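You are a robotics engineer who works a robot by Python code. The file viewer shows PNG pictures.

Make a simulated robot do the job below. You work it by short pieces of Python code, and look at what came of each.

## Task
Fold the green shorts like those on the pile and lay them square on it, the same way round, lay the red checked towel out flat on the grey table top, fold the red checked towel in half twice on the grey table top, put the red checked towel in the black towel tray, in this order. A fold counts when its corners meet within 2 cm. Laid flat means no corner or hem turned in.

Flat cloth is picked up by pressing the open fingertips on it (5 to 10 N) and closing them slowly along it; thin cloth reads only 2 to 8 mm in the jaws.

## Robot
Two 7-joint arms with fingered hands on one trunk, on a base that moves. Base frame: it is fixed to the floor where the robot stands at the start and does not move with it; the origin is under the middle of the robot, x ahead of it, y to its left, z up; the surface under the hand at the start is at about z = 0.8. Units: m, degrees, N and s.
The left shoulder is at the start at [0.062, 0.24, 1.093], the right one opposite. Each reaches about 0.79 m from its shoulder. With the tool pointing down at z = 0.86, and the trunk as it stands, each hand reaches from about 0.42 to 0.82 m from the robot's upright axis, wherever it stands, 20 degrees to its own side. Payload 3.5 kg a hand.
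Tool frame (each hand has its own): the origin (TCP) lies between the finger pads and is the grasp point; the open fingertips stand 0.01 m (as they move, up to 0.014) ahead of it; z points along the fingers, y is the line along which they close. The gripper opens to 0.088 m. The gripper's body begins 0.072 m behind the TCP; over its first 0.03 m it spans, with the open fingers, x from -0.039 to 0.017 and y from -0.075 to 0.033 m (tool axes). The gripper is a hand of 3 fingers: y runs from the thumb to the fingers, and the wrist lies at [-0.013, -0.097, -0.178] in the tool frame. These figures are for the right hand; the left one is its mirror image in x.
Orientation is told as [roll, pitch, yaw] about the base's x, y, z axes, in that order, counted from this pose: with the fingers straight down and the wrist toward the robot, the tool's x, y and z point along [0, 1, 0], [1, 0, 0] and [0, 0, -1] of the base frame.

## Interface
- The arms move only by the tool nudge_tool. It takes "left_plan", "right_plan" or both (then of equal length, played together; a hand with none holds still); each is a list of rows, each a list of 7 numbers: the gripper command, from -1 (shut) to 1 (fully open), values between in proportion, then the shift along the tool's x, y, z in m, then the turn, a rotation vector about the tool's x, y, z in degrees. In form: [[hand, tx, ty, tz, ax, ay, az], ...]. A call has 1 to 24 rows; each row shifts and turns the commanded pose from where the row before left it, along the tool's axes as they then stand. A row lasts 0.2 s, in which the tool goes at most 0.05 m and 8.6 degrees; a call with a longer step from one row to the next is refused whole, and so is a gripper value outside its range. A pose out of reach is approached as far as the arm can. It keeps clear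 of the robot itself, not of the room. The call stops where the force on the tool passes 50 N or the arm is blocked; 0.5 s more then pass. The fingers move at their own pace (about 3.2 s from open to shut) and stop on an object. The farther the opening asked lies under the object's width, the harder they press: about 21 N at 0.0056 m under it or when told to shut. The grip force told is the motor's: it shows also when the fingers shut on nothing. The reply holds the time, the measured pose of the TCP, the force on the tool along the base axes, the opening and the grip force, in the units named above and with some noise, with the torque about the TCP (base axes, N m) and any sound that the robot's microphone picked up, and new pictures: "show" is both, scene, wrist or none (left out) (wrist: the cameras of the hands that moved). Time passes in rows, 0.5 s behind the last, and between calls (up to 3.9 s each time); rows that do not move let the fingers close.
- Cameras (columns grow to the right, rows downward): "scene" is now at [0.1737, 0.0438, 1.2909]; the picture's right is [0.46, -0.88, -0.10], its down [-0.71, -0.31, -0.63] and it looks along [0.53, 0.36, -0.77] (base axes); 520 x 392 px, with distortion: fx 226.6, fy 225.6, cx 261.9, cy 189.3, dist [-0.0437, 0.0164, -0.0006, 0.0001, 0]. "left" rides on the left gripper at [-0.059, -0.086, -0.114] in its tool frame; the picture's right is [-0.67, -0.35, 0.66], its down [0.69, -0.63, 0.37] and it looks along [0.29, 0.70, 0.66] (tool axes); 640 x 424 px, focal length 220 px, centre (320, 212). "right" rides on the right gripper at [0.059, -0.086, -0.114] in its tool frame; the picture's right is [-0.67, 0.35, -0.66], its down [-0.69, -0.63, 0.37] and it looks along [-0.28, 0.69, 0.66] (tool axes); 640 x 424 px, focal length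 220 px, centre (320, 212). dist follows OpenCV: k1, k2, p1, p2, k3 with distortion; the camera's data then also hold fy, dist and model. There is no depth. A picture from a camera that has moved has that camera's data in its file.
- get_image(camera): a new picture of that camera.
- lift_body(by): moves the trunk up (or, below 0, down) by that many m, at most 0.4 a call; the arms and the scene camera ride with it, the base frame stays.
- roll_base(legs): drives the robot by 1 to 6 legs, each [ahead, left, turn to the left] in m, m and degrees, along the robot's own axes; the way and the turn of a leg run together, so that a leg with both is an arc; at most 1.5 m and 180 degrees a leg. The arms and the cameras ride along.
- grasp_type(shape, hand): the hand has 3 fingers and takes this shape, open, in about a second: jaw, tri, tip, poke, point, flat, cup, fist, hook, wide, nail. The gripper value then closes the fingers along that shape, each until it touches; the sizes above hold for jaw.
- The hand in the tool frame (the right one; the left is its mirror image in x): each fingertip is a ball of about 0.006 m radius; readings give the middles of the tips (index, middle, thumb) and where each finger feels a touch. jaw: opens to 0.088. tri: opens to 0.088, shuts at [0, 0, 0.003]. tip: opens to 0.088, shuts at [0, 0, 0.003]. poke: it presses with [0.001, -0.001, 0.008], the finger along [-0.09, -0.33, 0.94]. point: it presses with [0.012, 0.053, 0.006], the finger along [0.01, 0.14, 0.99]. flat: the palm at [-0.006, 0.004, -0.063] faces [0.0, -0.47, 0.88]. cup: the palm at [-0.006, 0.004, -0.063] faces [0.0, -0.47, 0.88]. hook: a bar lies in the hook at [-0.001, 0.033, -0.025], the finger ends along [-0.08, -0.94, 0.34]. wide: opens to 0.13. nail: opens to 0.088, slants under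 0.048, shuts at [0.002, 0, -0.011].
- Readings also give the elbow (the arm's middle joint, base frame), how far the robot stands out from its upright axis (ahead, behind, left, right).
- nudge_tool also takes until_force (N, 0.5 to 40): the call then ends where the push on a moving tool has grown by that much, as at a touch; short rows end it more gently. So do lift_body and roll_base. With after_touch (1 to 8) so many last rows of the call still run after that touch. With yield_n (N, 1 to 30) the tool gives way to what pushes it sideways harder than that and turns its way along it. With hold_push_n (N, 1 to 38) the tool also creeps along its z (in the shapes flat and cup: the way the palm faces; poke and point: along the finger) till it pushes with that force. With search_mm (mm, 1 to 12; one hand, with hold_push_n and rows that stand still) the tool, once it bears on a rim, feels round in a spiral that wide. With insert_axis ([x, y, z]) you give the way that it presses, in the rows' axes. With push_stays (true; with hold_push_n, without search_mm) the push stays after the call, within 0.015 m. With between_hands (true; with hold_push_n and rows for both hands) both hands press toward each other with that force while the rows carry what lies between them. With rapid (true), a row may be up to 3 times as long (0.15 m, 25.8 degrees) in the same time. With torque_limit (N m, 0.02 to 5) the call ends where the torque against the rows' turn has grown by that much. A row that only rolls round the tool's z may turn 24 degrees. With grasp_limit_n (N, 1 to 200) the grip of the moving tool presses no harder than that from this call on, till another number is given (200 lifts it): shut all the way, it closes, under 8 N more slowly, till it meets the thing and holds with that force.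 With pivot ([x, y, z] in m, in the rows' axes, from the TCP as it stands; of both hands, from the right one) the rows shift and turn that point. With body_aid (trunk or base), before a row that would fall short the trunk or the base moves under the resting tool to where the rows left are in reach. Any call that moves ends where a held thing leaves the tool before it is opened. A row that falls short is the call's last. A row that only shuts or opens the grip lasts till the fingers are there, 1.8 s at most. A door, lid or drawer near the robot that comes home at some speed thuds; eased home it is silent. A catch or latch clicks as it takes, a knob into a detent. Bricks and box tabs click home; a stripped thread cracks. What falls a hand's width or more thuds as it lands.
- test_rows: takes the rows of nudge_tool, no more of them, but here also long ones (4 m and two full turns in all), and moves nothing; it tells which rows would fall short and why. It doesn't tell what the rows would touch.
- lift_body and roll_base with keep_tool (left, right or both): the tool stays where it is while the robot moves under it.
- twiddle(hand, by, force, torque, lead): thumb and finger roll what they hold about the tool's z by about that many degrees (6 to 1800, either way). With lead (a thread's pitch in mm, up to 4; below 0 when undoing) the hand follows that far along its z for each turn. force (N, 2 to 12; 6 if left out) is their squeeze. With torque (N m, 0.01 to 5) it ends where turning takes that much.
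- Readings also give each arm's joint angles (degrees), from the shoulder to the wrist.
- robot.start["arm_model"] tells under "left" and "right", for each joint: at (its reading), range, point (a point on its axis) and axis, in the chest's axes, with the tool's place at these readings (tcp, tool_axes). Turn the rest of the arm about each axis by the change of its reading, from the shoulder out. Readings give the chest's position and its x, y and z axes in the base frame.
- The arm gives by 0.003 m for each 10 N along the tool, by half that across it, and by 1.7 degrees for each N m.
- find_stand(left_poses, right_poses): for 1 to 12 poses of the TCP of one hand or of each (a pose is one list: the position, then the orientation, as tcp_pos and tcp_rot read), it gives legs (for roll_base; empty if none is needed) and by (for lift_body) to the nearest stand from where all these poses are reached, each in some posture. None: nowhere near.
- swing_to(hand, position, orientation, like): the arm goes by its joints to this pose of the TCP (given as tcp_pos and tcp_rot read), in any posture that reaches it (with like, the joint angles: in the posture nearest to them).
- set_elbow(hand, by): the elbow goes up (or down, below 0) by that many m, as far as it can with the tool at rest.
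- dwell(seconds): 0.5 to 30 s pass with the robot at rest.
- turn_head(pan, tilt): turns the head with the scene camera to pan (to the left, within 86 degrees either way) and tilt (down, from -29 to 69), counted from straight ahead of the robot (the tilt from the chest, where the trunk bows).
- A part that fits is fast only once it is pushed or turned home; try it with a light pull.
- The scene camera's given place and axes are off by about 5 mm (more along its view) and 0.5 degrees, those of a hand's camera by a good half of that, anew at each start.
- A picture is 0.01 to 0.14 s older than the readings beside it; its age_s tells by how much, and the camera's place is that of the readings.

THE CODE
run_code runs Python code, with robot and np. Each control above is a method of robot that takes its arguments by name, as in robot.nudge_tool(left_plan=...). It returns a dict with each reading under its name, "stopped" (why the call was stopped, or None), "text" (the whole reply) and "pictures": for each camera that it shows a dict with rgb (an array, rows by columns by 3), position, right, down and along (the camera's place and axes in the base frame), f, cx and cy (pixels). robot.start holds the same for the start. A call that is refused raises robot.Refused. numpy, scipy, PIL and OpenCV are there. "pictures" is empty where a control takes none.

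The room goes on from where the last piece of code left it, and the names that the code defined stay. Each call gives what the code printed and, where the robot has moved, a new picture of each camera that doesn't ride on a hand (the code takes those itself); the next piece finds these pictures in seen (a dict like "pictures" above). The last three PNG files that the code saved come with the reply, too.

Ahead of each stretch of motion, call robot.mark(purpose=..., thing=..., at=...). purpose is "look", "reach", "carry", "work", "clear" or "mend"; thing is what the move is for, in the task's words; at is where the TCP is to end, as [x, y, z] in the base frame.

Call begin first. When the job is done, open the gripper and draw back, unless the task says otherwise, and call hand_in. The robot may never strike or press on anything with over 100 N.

Request:
begin()

```text
The code runs in /workdir/runs/start0.
clock: 0.0
left_tcp_pos: [0.3498, 0.3848, 1.0776]
left_tcp_rot: [-0.1, 0.1, 0.0]
left_ft_force: [0.0, 0.0, 0.0]
left_torque: [0.0, 0.0, 0.0]
left_gripper_width: 0.0876
left_grip_force: 0.1
left_shape: jaw
left_fingertips: [[-0.0048, 0.049, 0.0016], [0.0092, 0.0499, 0.0033], [-0.0007, -0.0507, 0.0008]]
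left_joint angles: [-25.4, 88.4, 73.6, 131.4, 128.2, -104.9, 69.1]
left_elbow: [0.044, 0.541, 1.12]
right_tcp_pos: [0.3378, 0.0603, 1.1312]
right_tcp_rot: [-0.1, 0.0, 0.0]
right_ft_force: [0.0, 0.0, 0.0]
right_torque: [0.0, 0.0, 0.0]
right_gripper_width: 0.0876
right_grip_force: 0.1
right_shape: jaw
right_fingertips: [[0.0046, 0.0491, 0.0017], [-0.0092, 0.0498, 0.0031], [-0.0002, -0.05, 0.001]]
right_joint angles: [143.8, 37.4, -74.0, 114.5, -118.0, 113.8, -108.5]
right_elbow: [0.303, -0.233, 1.335]
trunk travel left (down, up): [-0.177, 0.278]
robot x, y, heading: [0.0003, 0.0008, -0.0]
stands out: [0.41, 0.23, 0.61, 0.3]
chest position: [0.0337, 0.0019, 1.0966]
chest axes: [[0.9788, -0.0004, -0.2049], [0.0, 1.0, -0.0017], [0.2049, 0.0017, 0.9788]]
head pan, tilt: [28.3, 40.2]
at 0 s; pictures: scene
```

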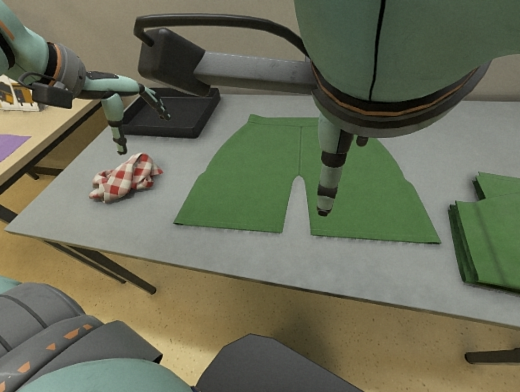

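```python
import json, os
from PIL import Image
print(robot.start.keys())
print(robot.start['text'])
print({k:(v if k!='pictures' else None) for k,v in robot.start.items() if k not in ('text',)})
print(os.getcwd(), os.listdir('.'))
r=robot.get_image(camera='scene')
p=r['pictures']['scene']
print({k:v for k,v in p.items() if k!='rgb'})
Image.fromarray(p['rgb']).resize((1560,1176),Image.LANCZOS).save('s0.png')
for c in ('left','right'):
    r=robot.get_image(camera=c)
    p=r['pictures'][c]
    print({k:v for k,v in p.items() if k!='rgb'})
    Image.fromarray(p['rgb']).resize((1280,848),Image.LANCZOS).save(c+'0.png')
```

```text
dict_keys(['stopped', 'text', 'clock', 'left_tcp_pos', 'left_tcp_rot', 'left_ft_force', 'left_torque', 'left_gripper_width', 'left_grip_force', 'left_shape', 'left_fingertips', 'left_joint angles', 'left_elbow', 'right_tcp_pos', 'right_tcp_rot', 'right_ft_force', 'right_torque', 'right_gripper_width', 'right_grip_force', 'right_shape', 'right_fingertips', 'right_joint angles', 'right_elbow', 'trunk travel left (down, up)', 'robot x, y, heading', 'stands out', 'chest position', 'chest axes', 'head pan, tilt', 'pictures', 'arm_model'])
clock: 0.0
left_tcp_pos: [0.3498, 0.3848, 1.0776]
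left_tcp_rot: [-0.1, 0.1, 0.0]
left_ft_force: [0.0, 0.0, 0.0]
left_torque: [0.0, 0.0, 0.0]
left_gripper_width: 0.0876
left_grip_force: 0.1
left_shape: jaw
left_fingertips: [[-0.0048, 0.049, 0.0016], [0.0092, 0.0499, 0.0033], [-0.0007, -0.0507, 0.0008]]
left_joint angles: [-25.4, 88.4, 73.6, 131.4, 128.2, -104.9, 69.1]
left_elbow: [0.044, 0.541, 1.12]
right_tcp_pos: [0.3378, 0.0603, 1.1312]
right_tcp_rot: [-0.1, 0.0, 0.0]
right_ft_force: [0.0, 0.0, 0.0]
right_torque: [0.0, 0.0, 0.0]
right_gripper_width: 0.0876
right_grip_force: 0.1
right_shape: jaw
right_fingertips: [[0.0046, 0.0491, 0.0017], [-0.0092, 0.0498, 0.0031], [-0.0002, -0.05, 0.001]]
right_joint angles: [143.8, 37.4, -74.0, 114.5, -118.0, 113.8, -108.5]
right_elbow: [0.303, -0.233, 1.335]
trunk travel left (down, up): [-0.177, 0.278]
robot x, y, heading: [0.0003, 0.0008, -0.0]
stands out: [0.41, 0.23, 0.61, 0.3]
chest position: [0.0337, 0.0019, 1.0966]
chest axes: [[0.9788, -0.0004, -0.2049], [0.0, 1.0, -0.0017], [0.2049, 0.0017, 0.9788]]
head pan, tilt: [28.3, 40.2]
{'stopped': None, 'clock': 0.0, 'left_tcp_pos': [0.3498, 0.3848, 1.0776], 'left_tcp_rot': [-0.1, 0.1, 0.0], 'left_ft_force': [0.0, 0.0, 0.0], 'left_torque': [0.0, 0.0, 0.0], 'left_gripper_width': 0.0876, 'left_grip_force': 0.1, 'left_shape': 'jaw', 'left_fingertips': [[-0.0048, 0.049, 0.0016], [0.0092, 0.0499, 0.0033], [-0.0007, -0.0507, 0.0008]], 'left_joint angles': [-25.4, 88.4, 73.6, 131.4, 128.2, -104.9, 69.1], 'left_elbow': [0.044, 0.541, 1.12], 'right_tcp_pos': [0.3378, 0.0603, 1.1312], 'right_tcp_rot': [-0.1, 0.0, 0.0], 'right_ft_force': [0.0, 0.0, 0.0], 'right_torque': [0.0, 0.0, 0.0], 'right_gripper_width': 0.0876, 'right_grip_force': 0.1, 'right_shape': 'jaw', 'right_fingertips': [[0.0046, 0.0491, 0.0017], [-0.0092, 0.0498, 0.0031], [-0.0002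, -0.05, 0.001]], 'right_joint angles': [143.8, 37.4, -74.0, 114.5, -118.0, 113.8, -108.5], 'right_elbow': [0.303, -0.233, 1.335], 'trunk travel left (down, up)': [-0.177, 0.278], 'robot x, y, heading': [0.0003, 0.0008, -0.0], 'stands out': [0.41, 0.23, 0.61, 0.3], 'chest position': [0.0337, 0.0019, 1.0966], 'chest axes': [[0.9788, -0.0004, -0.2049], [0.0, 1.0, -0.0017], [0.2049, 0.0017, 0.9788]], 'head pan, tilt': [28.3, 40.2], 'pictures': None, 'arm_model': {'left': {'at': [-25.44, 88.36, 73.64, 131.43, 128.18, -104.89, 69.1], 'range': [[-66.0, 170.0], [-23.0, 147.0], [-147.0, 147.0], [2.0, 144.0], [-164.0, 164.0], [-164.0, 164.0], [-172.0, 172.0]], 'point': [[0.0372, 0.1711, 0.0011], [0.0286, 0.2379, 0.003], [0.016, 0.3274, 0.0033], [0.0053, 0.5387, 0.0258], [0.0671, 0.5079, 0.0924], [0.1786, 0.3934, 0.203], [0.22, 0.3935, 0.1669]], 'axis': [[0.001, -0.9548, -0.2971], [0.9039, 0.128, -0.4081], [0.139, -0.9903, -0.0026], [0.7534, 0.1075, -0.6487], [-0.5738, 0.5891, -0.5689], [-0.9088, -0.308, -0.2815], [-0.7535, -0.0015, 0.6575]], 'slides': [False, False, False, False, False, False, False], 'tcp': [0.3101, 0.3811, 0.049], 'tool_axes': [[0.0002, 1.0, 0.0024], [0.9785, -0.0007, 0.2061], [0.2061, 0.0023, -0.9785]]}, 'right': {'at': [143.81, 37.43, -73.96, 114.54, -118.04, 113.8, -108.47], 'range': [[-66.0, 170.0], [-23.0, 147.0], [-147.0, 147.0], [2.0, 144.0], [-164.0, 164.0], [-164.0, 164.0], [-172.0, 172.0]], 'point': [[0.0373, -0.1749, 0.0005], [0.049, -0.2317, 0.0348], [0.0989, -0.2415, 0.1095], [0.2145, -0.2357, 0.288], [0.2054, -0.1402, 0.2924], [0.156, 0.0433, 0.2517], [0.1974, 0.0434, 0.2156]], 'axis': [[-0.0004, -0.9558, 0.2939], [0.8085, -0.1733, -0.5625], [0.5521, -0.1079, 0.8268], [-0.8333, -0.1041, 0.5429], [-0.2542, 0.9443, -0.2092], [-0.1631, 0.2759, -0.9473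], [0.7537, 0.0018, -0.6573]], 'slides': [False, False, False, False, False, False, False], 'tcp': [0.2874, 0.0564, 0.0977], 'tool_axes': [[-0.0008, 1.0, 0.0018], [0.9785, 0.0004, 0.2064], [0.2064, 0.0019, -0.9785]]}}}
/workdir/runs/start0 ['now.json', '.link', '.new', '.mark', '.shown', 'printed.txt', 'pics']
{'position': array([0.1737, 0.0438, 1.2909]), 'right': array([ 0.4643, -0.8805, -0.0957]), 'down': array([-0.7123, -0.307 , -0.6311]), 'along': array([ 0.5263,  0.3612, -0.7698]), 'f': 226.6, 'cx': 261.9, 'cy': 189.3, 'fy': 225.6, 'dist': array([-0.0437,  0.0164, -0.0006,  0.0001,  0.    ]), 'model': 'radial', 'age_s': 0.041}
{'position': array([0.2653, 0.3263, 1.1917]), 'right': array([-0.35  , -0.6705, -0.6541]), 'down': array([-0.629 ,  0.6857, -0.3662]), 'along': array([ 0.6941,  0.2833, -0.6618]), 'f': 220.3, 'cx': 320.0, 'cy': 212.0, 'age_s': 0.049}
{'position': array([0.252 , 0.1192, 1.2454]), 'right': array([ 0.3491, -0.6686,  0.6567]), 'down': array([-0.6299, -0.6863, -0.3637]), 'along': array([ 0.6938, -0.2866, -0.6607]), 'f': 220.3, 'cx': 320.0, 'cy': 212.0, 'age_s': 0.023}
at 0 s; pictures: s0.png, left0.png, right0.png
```

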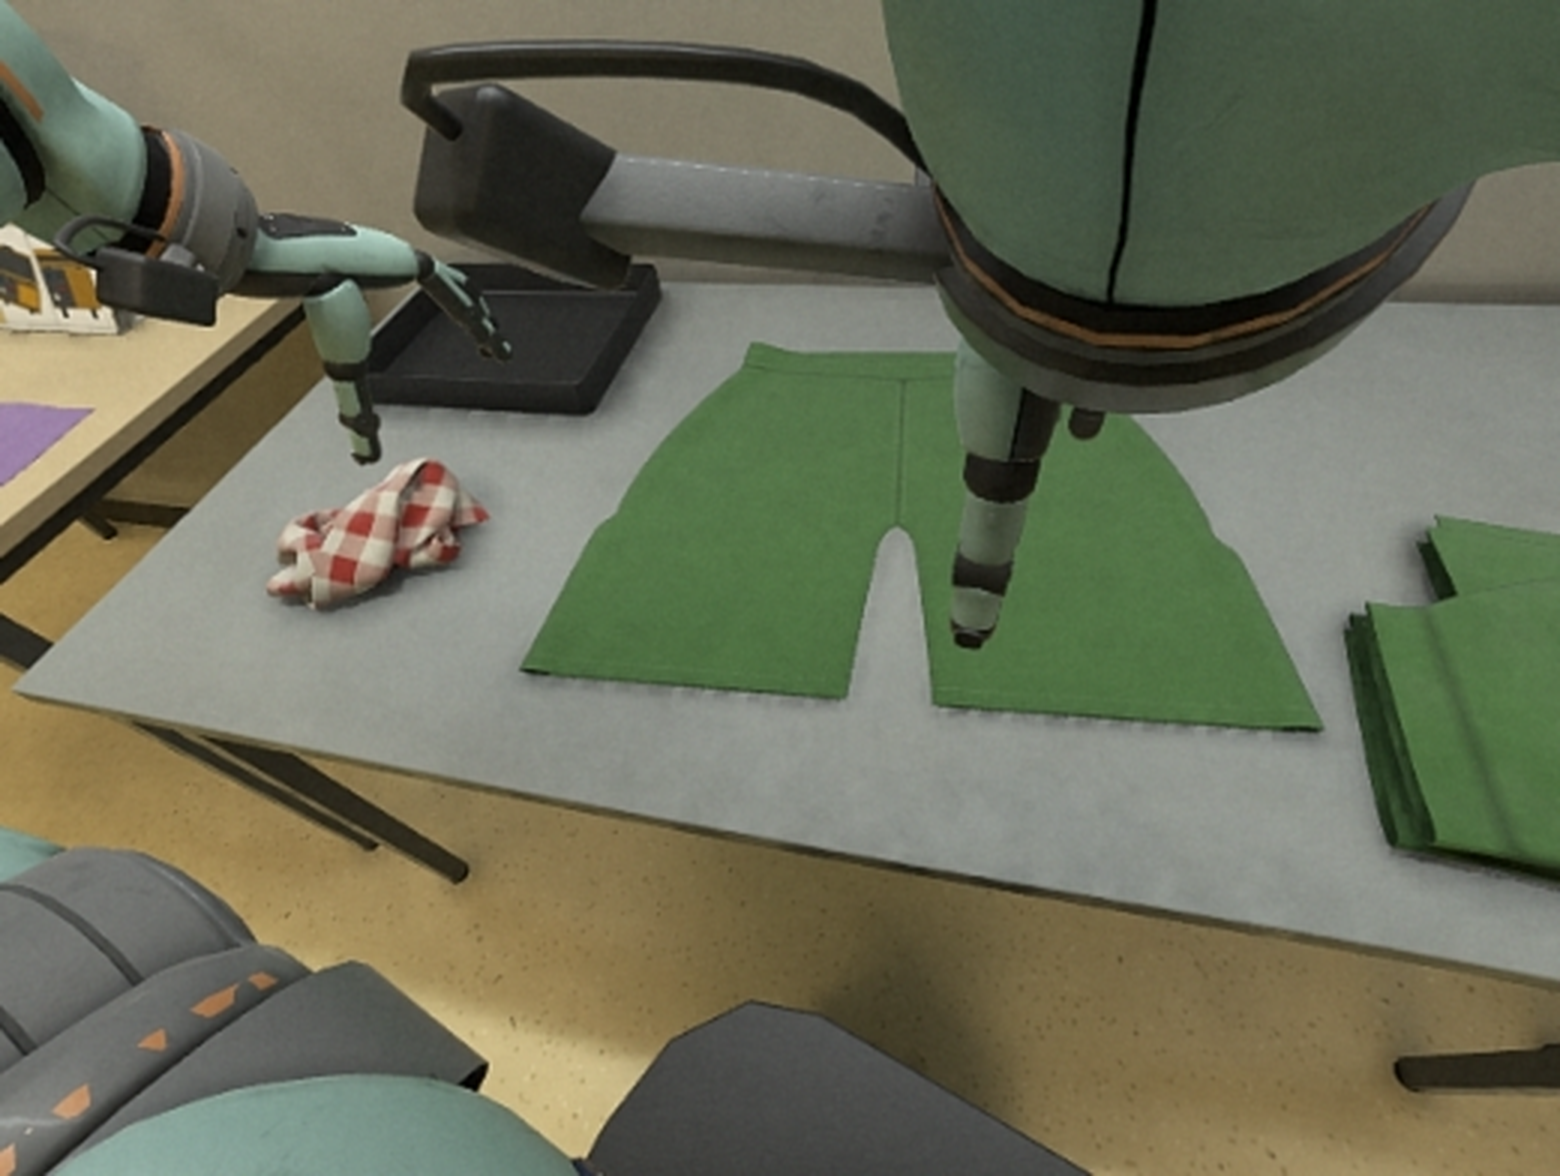

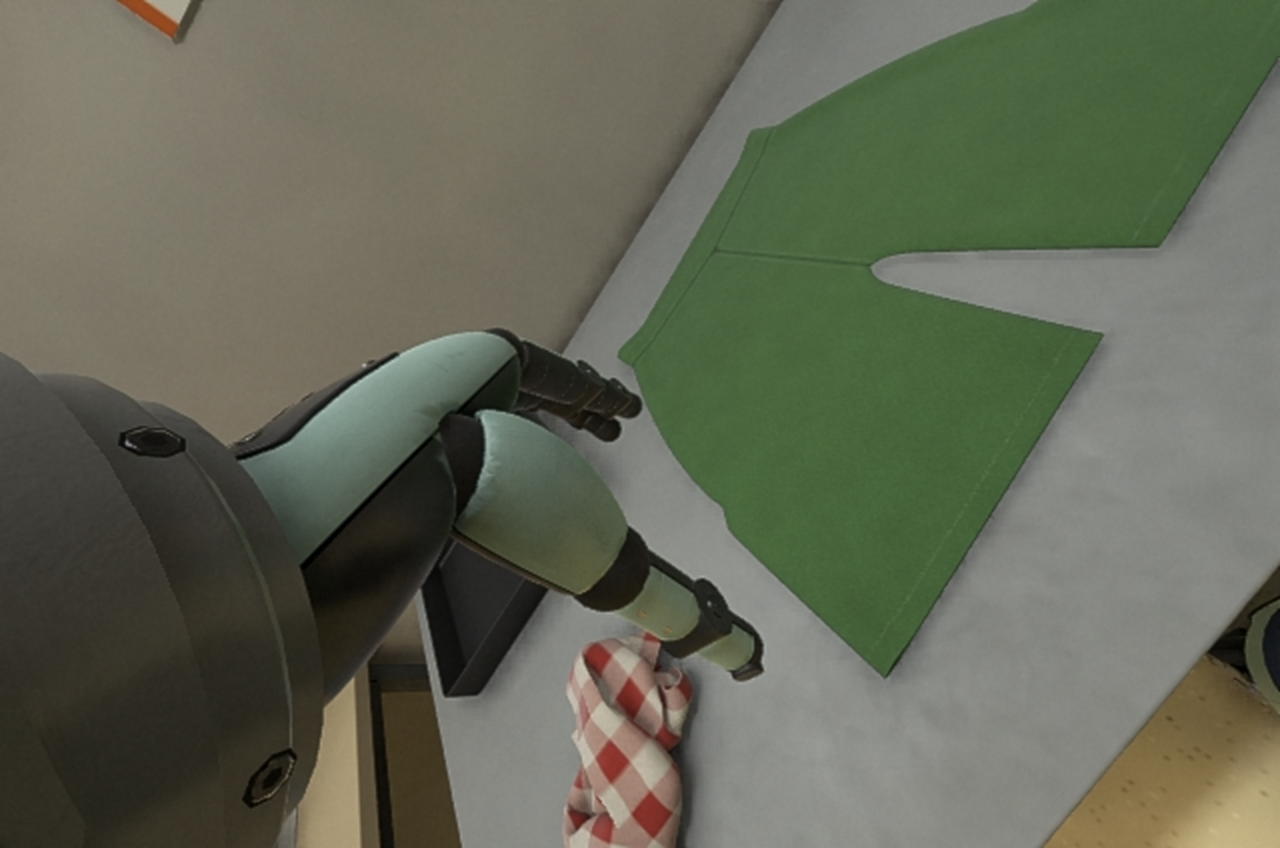

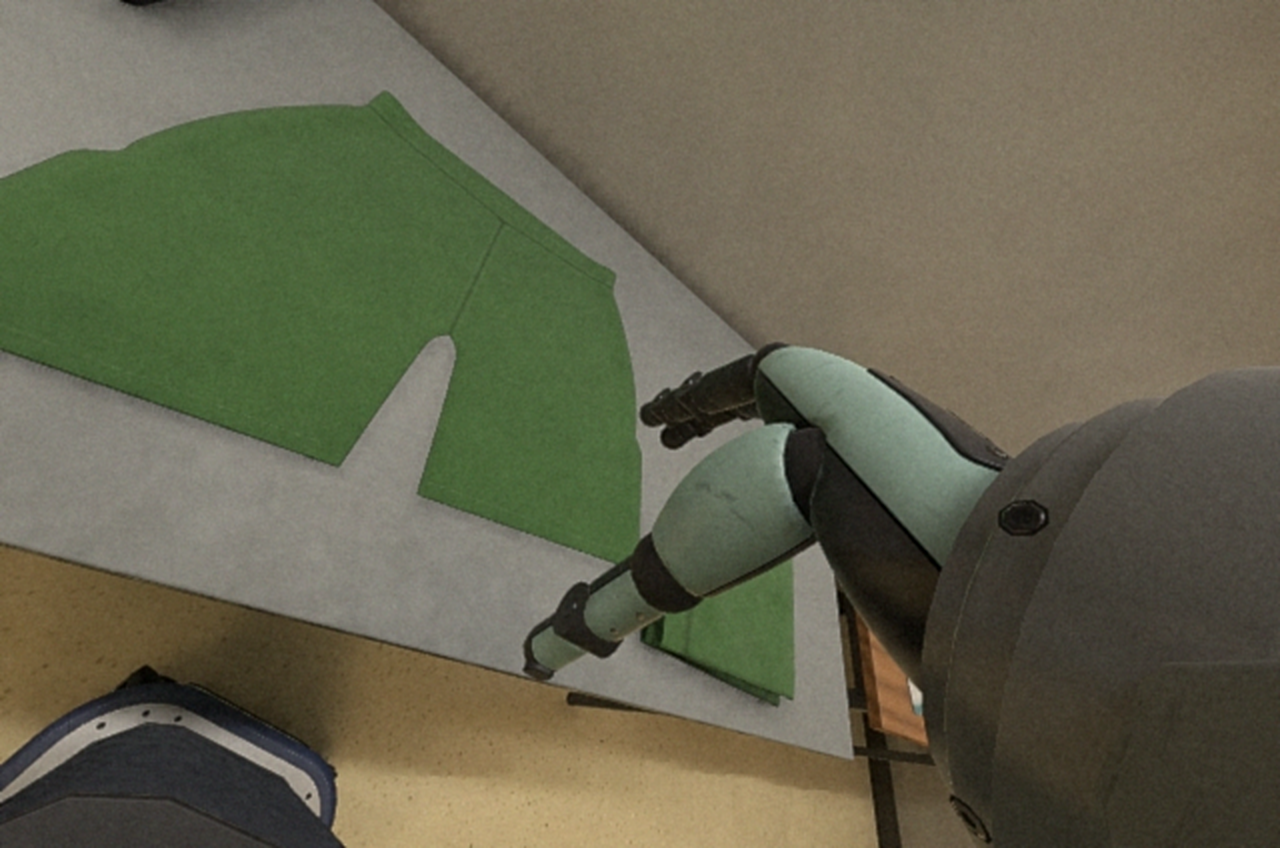

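```python
import cv2, numpy as np
from scipy.spatial.transform import Rotation as Rot
np.set_printoptions(precision=4, suppress=True, linewidth=160)
def camR(p): return np.stack([p['right'],p['down'],p['along']],0)
def proj(p,P):
    P=np.asarray(P,float); sh=P.shape[:-1]
    Q=(P.reshape(-1,3)-p['position'])@camR(p).T
    z=Q[:,2]; zz=np.where(z>1e-3,z,1e-3); x=Q[:,0]/zz; y=Q[:,1]/zz
    r2=x*x+y*y
    if 'dist' in p and p['dist'] is not None:
        k1,k2,p1,p2,k3=p['dist']; rad=1+k1*r2+k2*r2*r2+k3*r2**3
        x,y=x*rad+2*p1*x*y+p2*(r2+2*x*x), y*rad+p1*(r2+2*y*y)+2*p2*x*y
    u=p['f']*x+p['cx']; v=p.get('fy',p['f'])*y+p['cy']
    u[(z<1e-3)|(r2>6)]=-1e4
    return np.stack([u,v],-1).reshape(sh+(2,))
def ray(p,uv):
    uv=np.asarray(uv,float).reshape(-1,1,2)
    K=np.array([[p['f'],0,p['cx']],[0,p.get('fy',p['f']),p['cy']],[0,0,1]])
    d=np.array(p['dist'],float) if p.get('dist') is not None else np.zeros(5)
    n=cv2.undistortPointsIter(uv,K,d,None,None,(cv2.TERM_CRITERIA_COUNT|cv2.TERM_CRITERIA_EPS,50,1e-9)).reshape(-1,2)
    D=np.c_[n,np.ones(len(n))]@camR(p)
    return D/np.linalg.norm(D,axis=1,keepdims=True)
def unproj(p,uv,z=0.8):
    D=ray(p,uv); t=(z-p['position'][2])/D[:,2]
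    return p['position']+D*t[:,None]
def tri(obs):
    A=np.zeros((3,3));b=np.zeros(3); L=[]
    for p,uv in obs:
        d=ray(p,[uv])[0]; M=np.eye(3)-np.outer(d,d); A+=M; b+=M@p['position']; L.append((M,p['position']))
    X=np.linalg.solve(A,b)
    return X,[round(float(np.linalg.norm(M@(X-o))),4) for M,o in L]
def ortho(p,xr=(0.1,1.2),yr=(-0.7,1.0),z=0.8,res=0.00125,grid=0.1,name=None):
    xs=np.arange(xr[1],xr[0],-res); ys=np.arange(yr[1],yr[0],-res)
    Y,X=np.meshgrid(ys,xs)
    uv=proj(p,np.stack([X,Y,np.full_like(X,z)],-1)).astype(np.float32)
    im=cv2.remap(p['rgb'],uv[...,0],uv[...,1],cv2.INTER_CUBIC)
    if grid:
        ov=im.copy()
        for x in np.arange(np.ceil(xr[0]/grid)*grid,xr[1],grid):
            r=int(round((xr[1]-x)/res)); cv2.line(ov,(0,r),(im.shape[1],r),(255,255,0),1); cv2.putText(im,'%.2f'%x,(2,r-2),0,0.45,(0,255,255),1);cv2.putText(ov,'%.2f'%x,(2,r-2),0,0.45,(0,255,255),1)
        for y in np.arange(np.ceil(yr[0]/grid)*grid,yr[1],grid):
            c=int(round((yr[1]-y)/res)); cv2.line(ov,(c,0),(c,im.shape[0]),(255,255,0),1); cv2.putText(im,'%.2f'%y,(c+2,12),0,0.45,(0,255,255),1);cv2.putText(ov,'%.2f'%y,(c+2,12),0,0.45,(0,255,255),1)
        im=cv2.addWeighted(im,0.7,ov,0.3,0)
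    if name: Image.fromarray(im).save(name)
    return im
def pic(c): return robot.get_image(camera=c)['pictures'][c]
S0,L0,R0=pic('scene'),pic('left'),pic('right')
ortho(S0,name='o1.png');ortho(L0,name='o2.png');ortho(R0,name='o3.png')
# triangulate
for n,s,l,r_ in [('hemL_in',(847,697),(1103,335),(340,466)),('hemR_in',(934,704),(1160,246),(419,494)),('crotch',(897,526),(870,266),(447,335)),('waistL',(752,342),(618,355),(387,91))]:
    print(n,tri([(S0,np.array(s)/3-1/3),(L0,np.array(l)/2-.25),(R0,np.array(r_)/2-.25)]))
```

```text
hemL_in (array([0.4004, 0.1607, 0.817 ]), [0.002, 0.0016, 0.0022])
hemR_in (array([0.4219, 0.0977, 0.8194]), [0.0019, 0.0013, 0.0023])
crotch (array([0.5797, 0.1923, 0.8202]), [0.0023, 0.0008, 0.0029])
waistL (array([0.7791, 0.458 , 0.8337]), [0.0062, 0.0029, 0.0044])
at 0 s; pictures: o1.png, o2.png, o3.png
```

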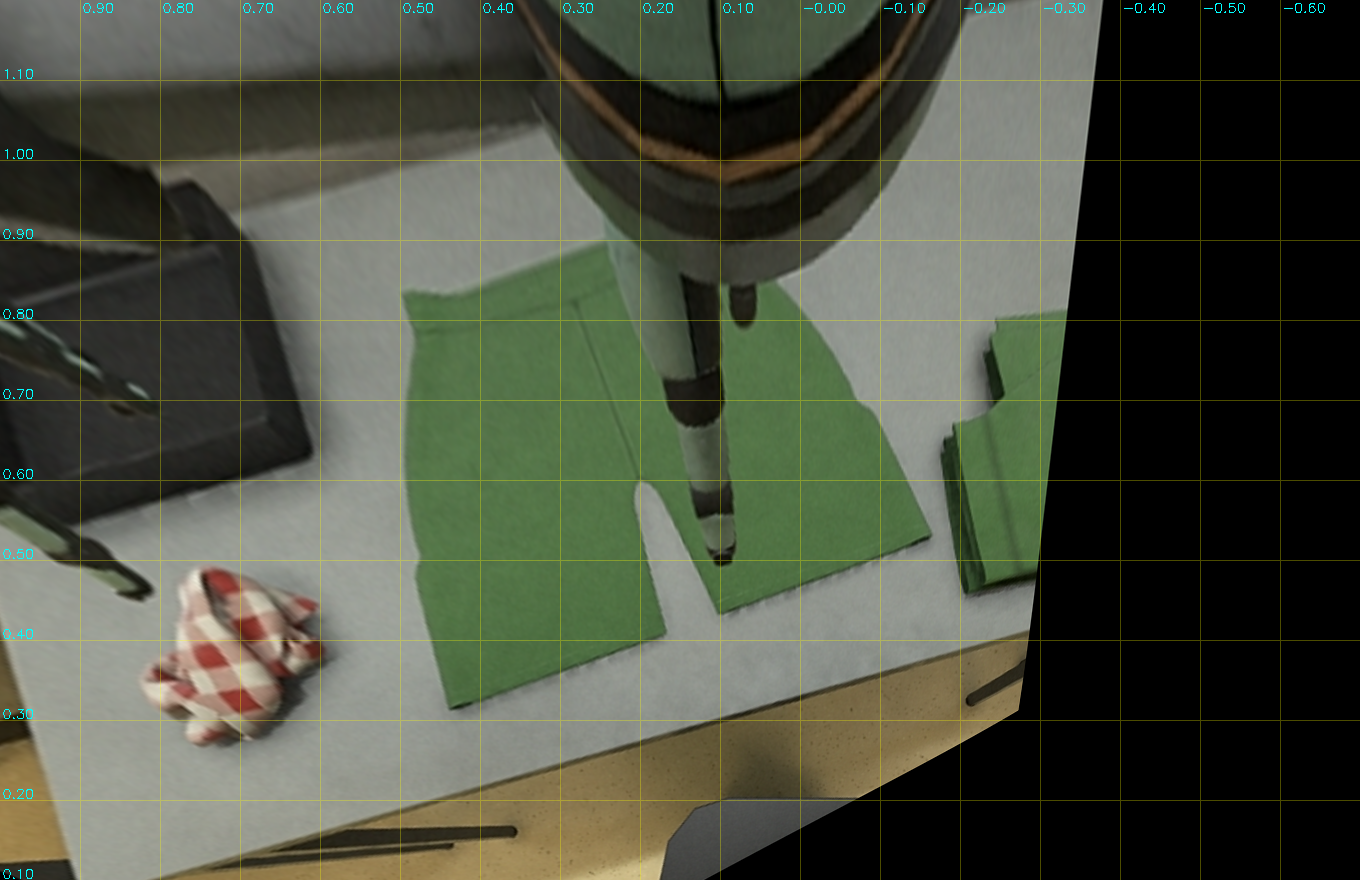

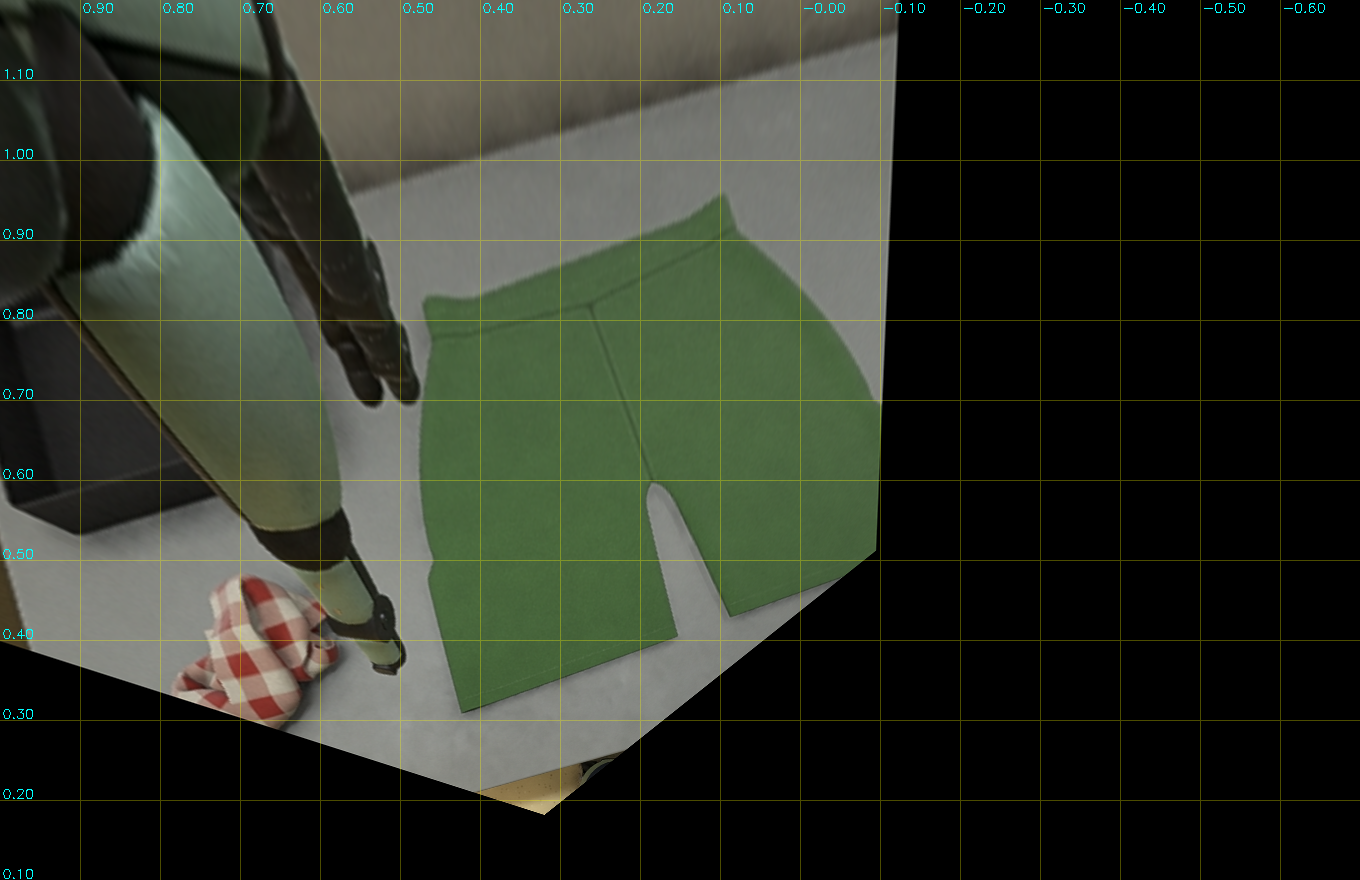

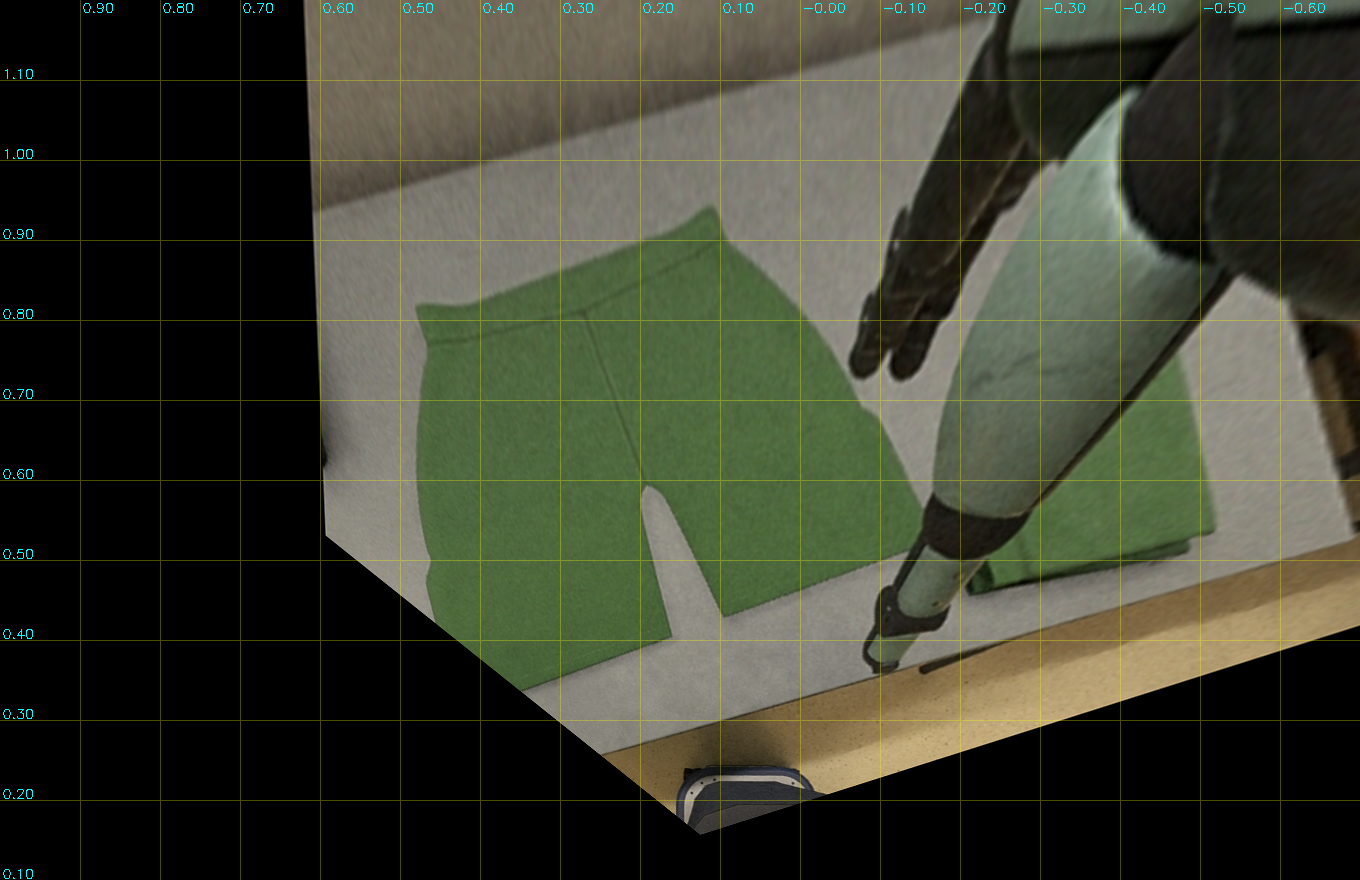

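```python
robot.mark(purpose="look", thing="pile of folded shorts", at=[0.3378,0.0603,1.1312])
r=robot.turn_head(pan=-32,tilt=35)
S1=r['pictures']['scene']
print(r['text'])
def big(p,name,s=3,box=None):
    im=Image.fromarray(p['rgb'])
    if box: im=im.crop(box)
    im.resize((int(im.width*s),int(im.height*s)),Image.LANCZOS).save(name)
big(S1,'s1.png')
ortho(S1,xr=(0.3,1.0),yr=(-0.7,0.1),z=0.83,res=0.0007,name='o1.png');
```

```text
clock: 1.3
left_tcp_pos: [0.3492, 0.3851, 1.0778]
left_tcp_rot: [-0.1, 0.1, 0.0]
left_ft_force: [0.4, 0.5, 0.5]
left_torque: [-0.07, 0.0, -0.06]
left_gripper_width: 0.0876
left_grip_force: 0.1
left_shape: jaw
left_fingertips: [[-0.0048, 0.049, 0.0016], [0.0092, 0.0499, 0.0033], [-0.0007, -0.0507, 0.0008]]
left_joint angles: [-25.5, 88.3, 73.8, 131.4, 128.4, -105.0, 69.1]
left_elbow: [0.044, 0.541, 1.12]
right_tcp_pos: [0.3378, 0.0604, 1.1314]
right_tcp_rot: [-0.2, 0.1, 0.0]
right_ft_force: [-0.2, -0.3, -1.1]
right_torque: [0.05, -0.23, 0.04]
right_gripper_width: 0.0876
right_grip_force: 0.2
right_shape: jaw
right_fingertips: [[0.0046, 0.0491, 0.0017], [-0.0092, 0.0498, 0.0031], [-0.0002, -0.05, 0.001]]
right_joint angles: [143.9, 37.4, -74.0, 114.4, -118.0, 113.8, -108.6]
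right_elbow: [0.303, -0.233, 1.335]
trunk travel left (down, up): [-0.177, 0.278]
robot x, y, heading: [0.0003, 0.0008, -0.0]
stands out: [0.41, 0.23, 0.61, 0.3]
chest position: [0.0337, 0.0019, 1.0966]
chest axes: [[0.9788, -0.0004, -0.2049], [0.0, 1.0, -0.0017], [0.2049, 0.0017, 0.9788]]
head pan, tilt: [-0.2, 37.8]
cut short: leg 1
at 1 s; pictures: scene, s1.png, o1.png
```

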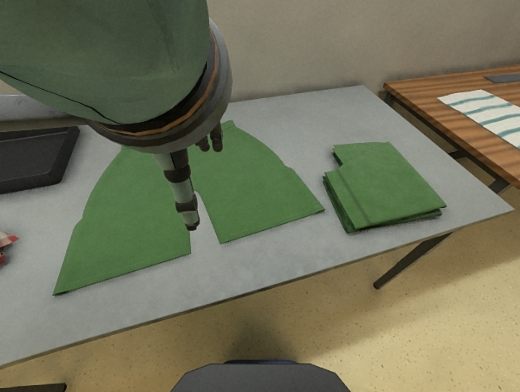

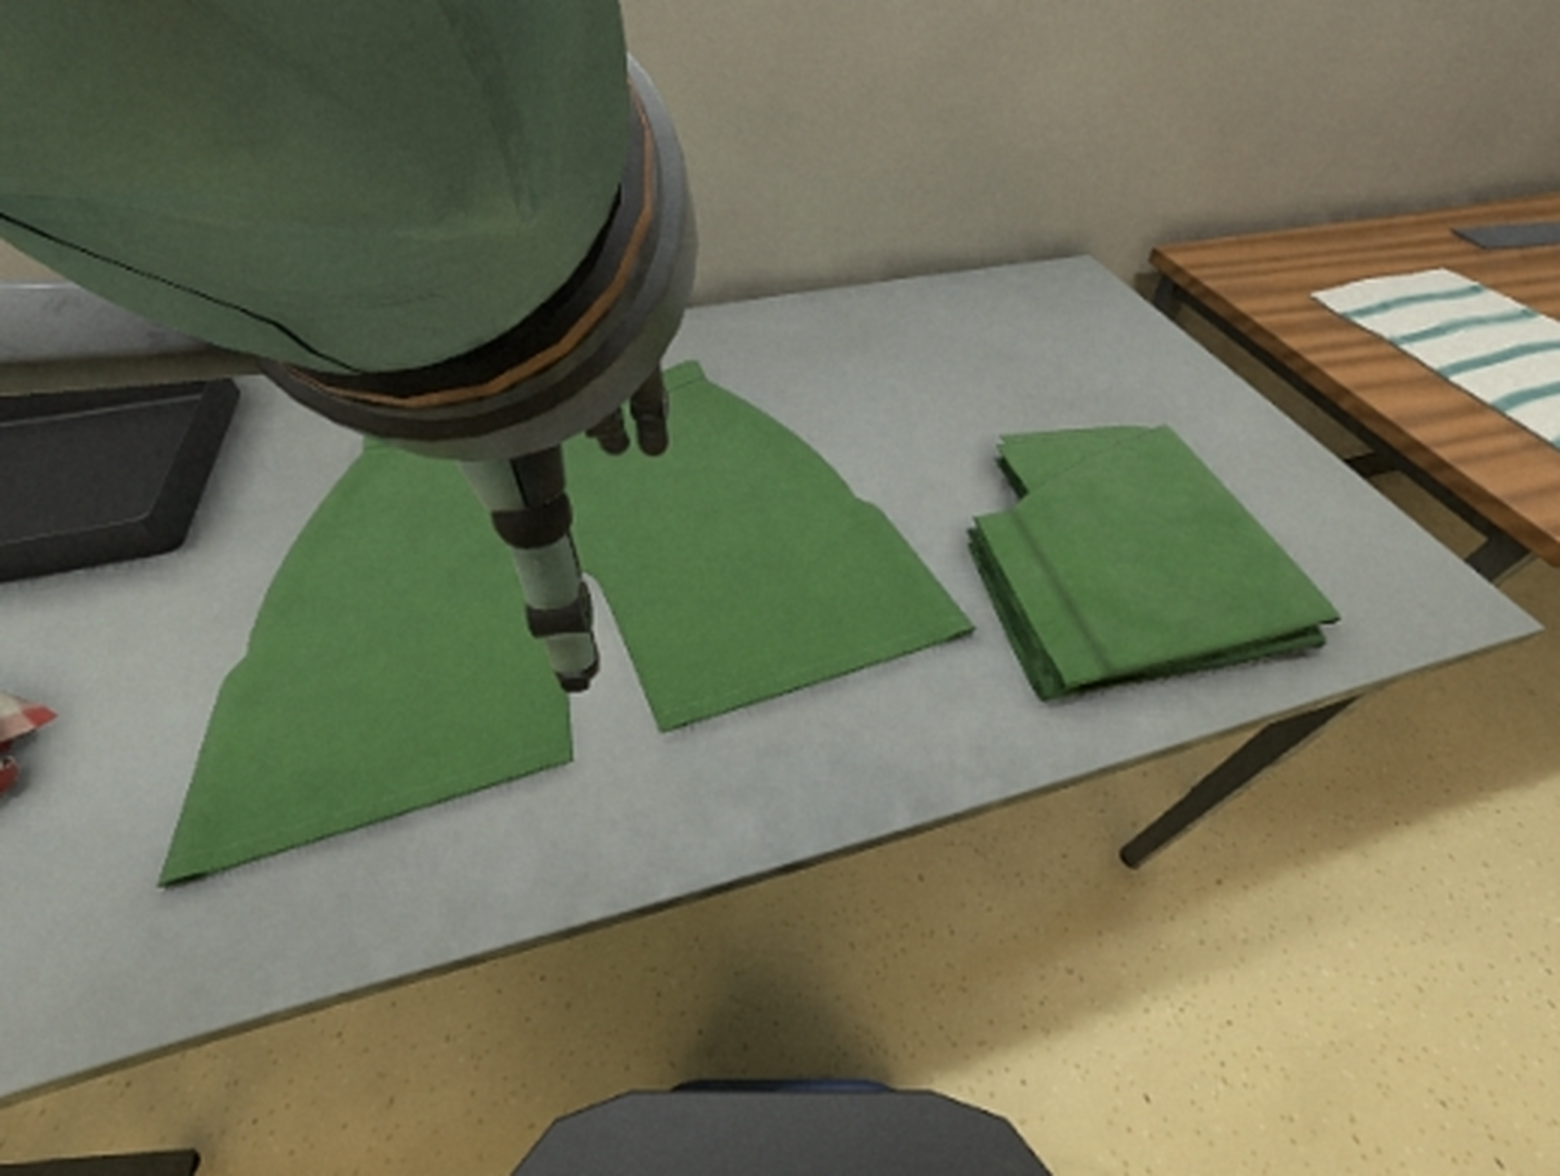

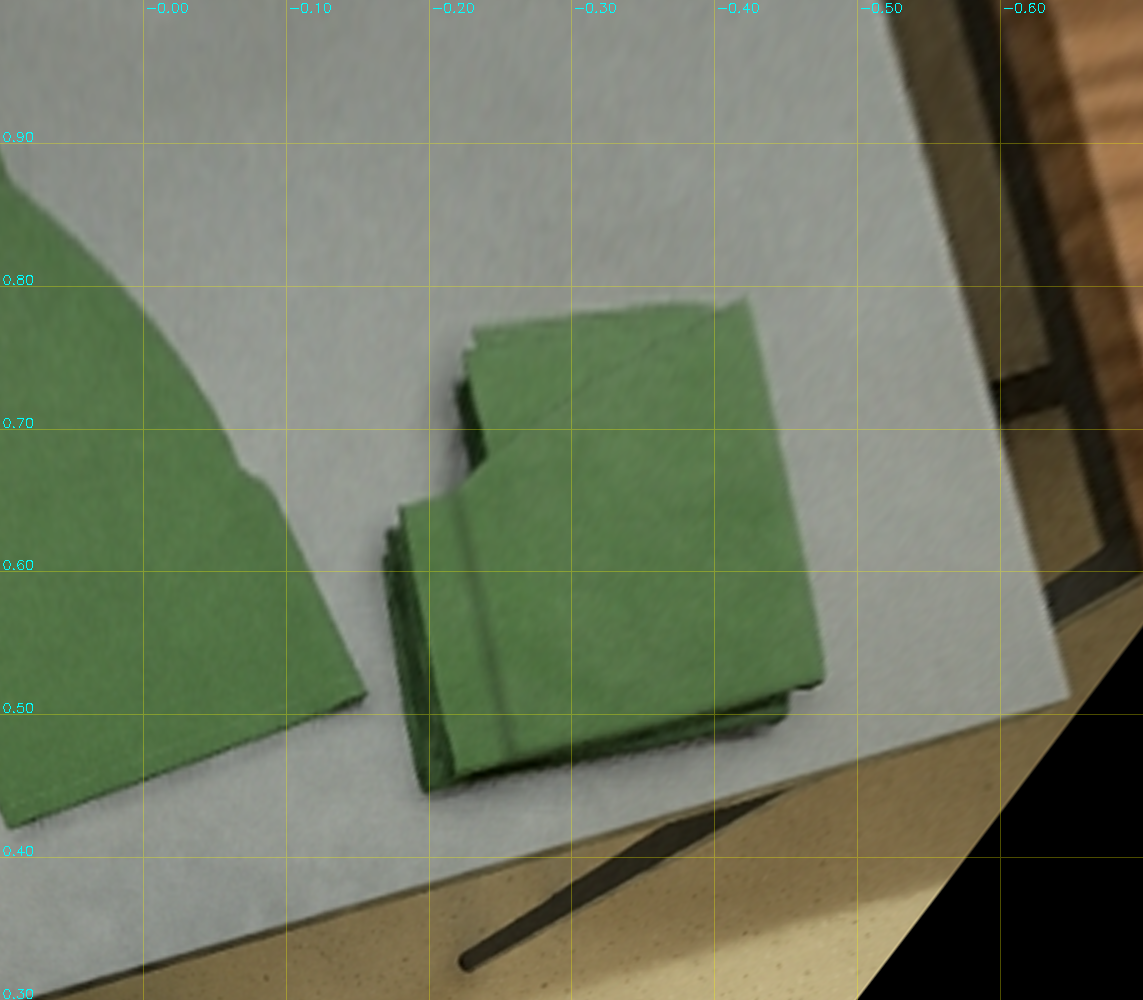

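```python
big(S1,'s1.png',s=8,box=(305,125,465,245))
big(S0,'s0.png',s=8,box=(420,150,520,310))
big(R0,'r0.png',s=8,box=(300,260,440,390))
# kinematics
AM=robot.start['arm_model']
def fk(side,q):
    m=AM[side]; R=np.eye(3); t=np.zeros(3); pts=[]; axs=[]
    for i in range(7):
        p=np.array(m['point'][i]); a=np.array(m['axis'][i]); a/=np.linalg.norm(a)
        pts.append(R@p+t); axs.append(R@a)
        Ri=Rot.from_rotvec(a*np.radians(q[i]-m['at'][i])).as_matrix()
        t=R@(p-Ri@p)+t; R=R@Ri
    return R@np.array(m['tcp'])+t, R@np.array(m['tool_axes']).T, np.array(pts), np.array(axs)
R_DOWN=np.array([[0,1,0],[1,0,0],[0,0,-1.]]).T
def rpy2R(rpy): return Rot.from_euler('xyz',rpy,degrees=True).as_matrix()@R_DOWN
def R2rpy(R): return Rot.from_matrix(R@R_DOWN.T).as_euler('xyz',degrees=True)
st=robot.start
Cp=np.array(st['chest position']); CR=np.array(st['chest axes']).T
for s in ('left','right'):
    p,R,pts,axs=fk(s,st[s+'_joint angles'])
    print(CR@p+Cp, R2rpy(CR@R)); print((CR@pts.T).T+Cp)
    print('pts in tool',(pts-p)@R, axs[-1]@R)
    p,R,pts,axs=fk(s,[0]*7); print('zero',p,pts,axs)
```

```text
[0.3474 0.3829 1.0804] [ 0.0353 -0.0527 -0.059 ]
[[0.0703 0.173  1.0898]
 [0.0623 0.2398 1.0933]
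 [0.0501 0.3293 1.096 ]
 [0.0444 0.5406 1.12  ]
 [0.1185 0.5099 1.1725]
 [0.2503 0.3955 1.2581]
 [0.2834 0.3955 1.2143]]
pts in tool [[-0.2102 -0.2768 -0.0097]
 [-0.1434 -0.2849 -0.0132]
 [-0.0539 -0.2972 -0.0159]
 [ 0.1575 -0.3031 -0.0397]
 [ 0.1268 -0.2289 -0.0922]
 [ 0.0126 -0.0969 -0.1778]
 [ 0.0127 -0.0639 -0.1339]] [-0.0001 -0.6018 -0.7986]
zero [ 0.0094  0.2271 -0.7863] [[ 0.0372  0.1711  0.0011]
 [ 0.0372  0.2385  0.0012]
 [ 0.0373  0.2387 -0.0892]
 [ 0.0667  0.239  -0.2999]
 [ 0.0381  0.2391 -0.3915]
 [ 0.0386  0.2394 -0.5859]
 [ 0.0387  0.2395 -0.6408]] [[ 0.001  -0.9548 -0.2971]
 [ 1.      0.0004  0.0023]
 [-0.0023 -0.0016  1.    ]
 [ 0.0004 -1.     -0.0017]
 [-0.0023 -0.0018  1.    ]
 [-0.0008 -0.8668  0.4986]
 [-0.0022 -0.0017  1.    ]]
[0.3351 0.0583 1.133 ] [-0.04   -0.0267  0.0026]
[[ 0.0703 -0.173   1.0897]
 [ 0.0888 -0.2298  1.121 ]
 [ 0.153  -0.2394  1.1839]
 [ 0.3027 -0.2332  1.3349]
 [ 0.2948 -0.1377  1.3409]
 [ 0.2382  0.0457  1.3108]
 [ 0.2713  0.0457  1.2669]]
pts in tool [[-0.2313 -0.2648  0.0433]
 [-0.2881 -0.2463  0.0121]
 [-0.2978 -0.1821 -0.0508]
 [-0.2917 -0.0323 -0.2017]
 [-0.1962 -0.0402 -0.2078]
 [-0.0127 -0.0968 -0.1778]
 [-0.0127 -0.0637 -0.134 ]] [0.     0.6018 0.7987]
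zero [ 0.0093 -0.2282 -0.787 ] [[ 0.0373 -0.1749  0.0005]
 [ 0.0373 -0.2423  0.0004]
 [ 0.0375 -0.2422 -0.09  ]
 [ 0.0669 -0.2418 -0.3007]
 [ 0.0381 -0.2416 -0.3923]
 [ 0.0386 -0.2413 -0.5867]
 [ 0.0387 -0.2412 -0.6416]] [[-0.0004 -0.9558  0.2939]
 [-1.     -0.0003 -0.0024]
 [ 0.0024  0.0018 -1.    ]
 [ 0.0002 -1.     -0.0018]
 [ 0.0022  0.0018 -1.    ]
 [ 0.0012 -0.865  -0.5017]
 [ 0.0021  0.0018 -1.    ]]
at 1 s; pictures: s1.png, s0.png, r0.png
```

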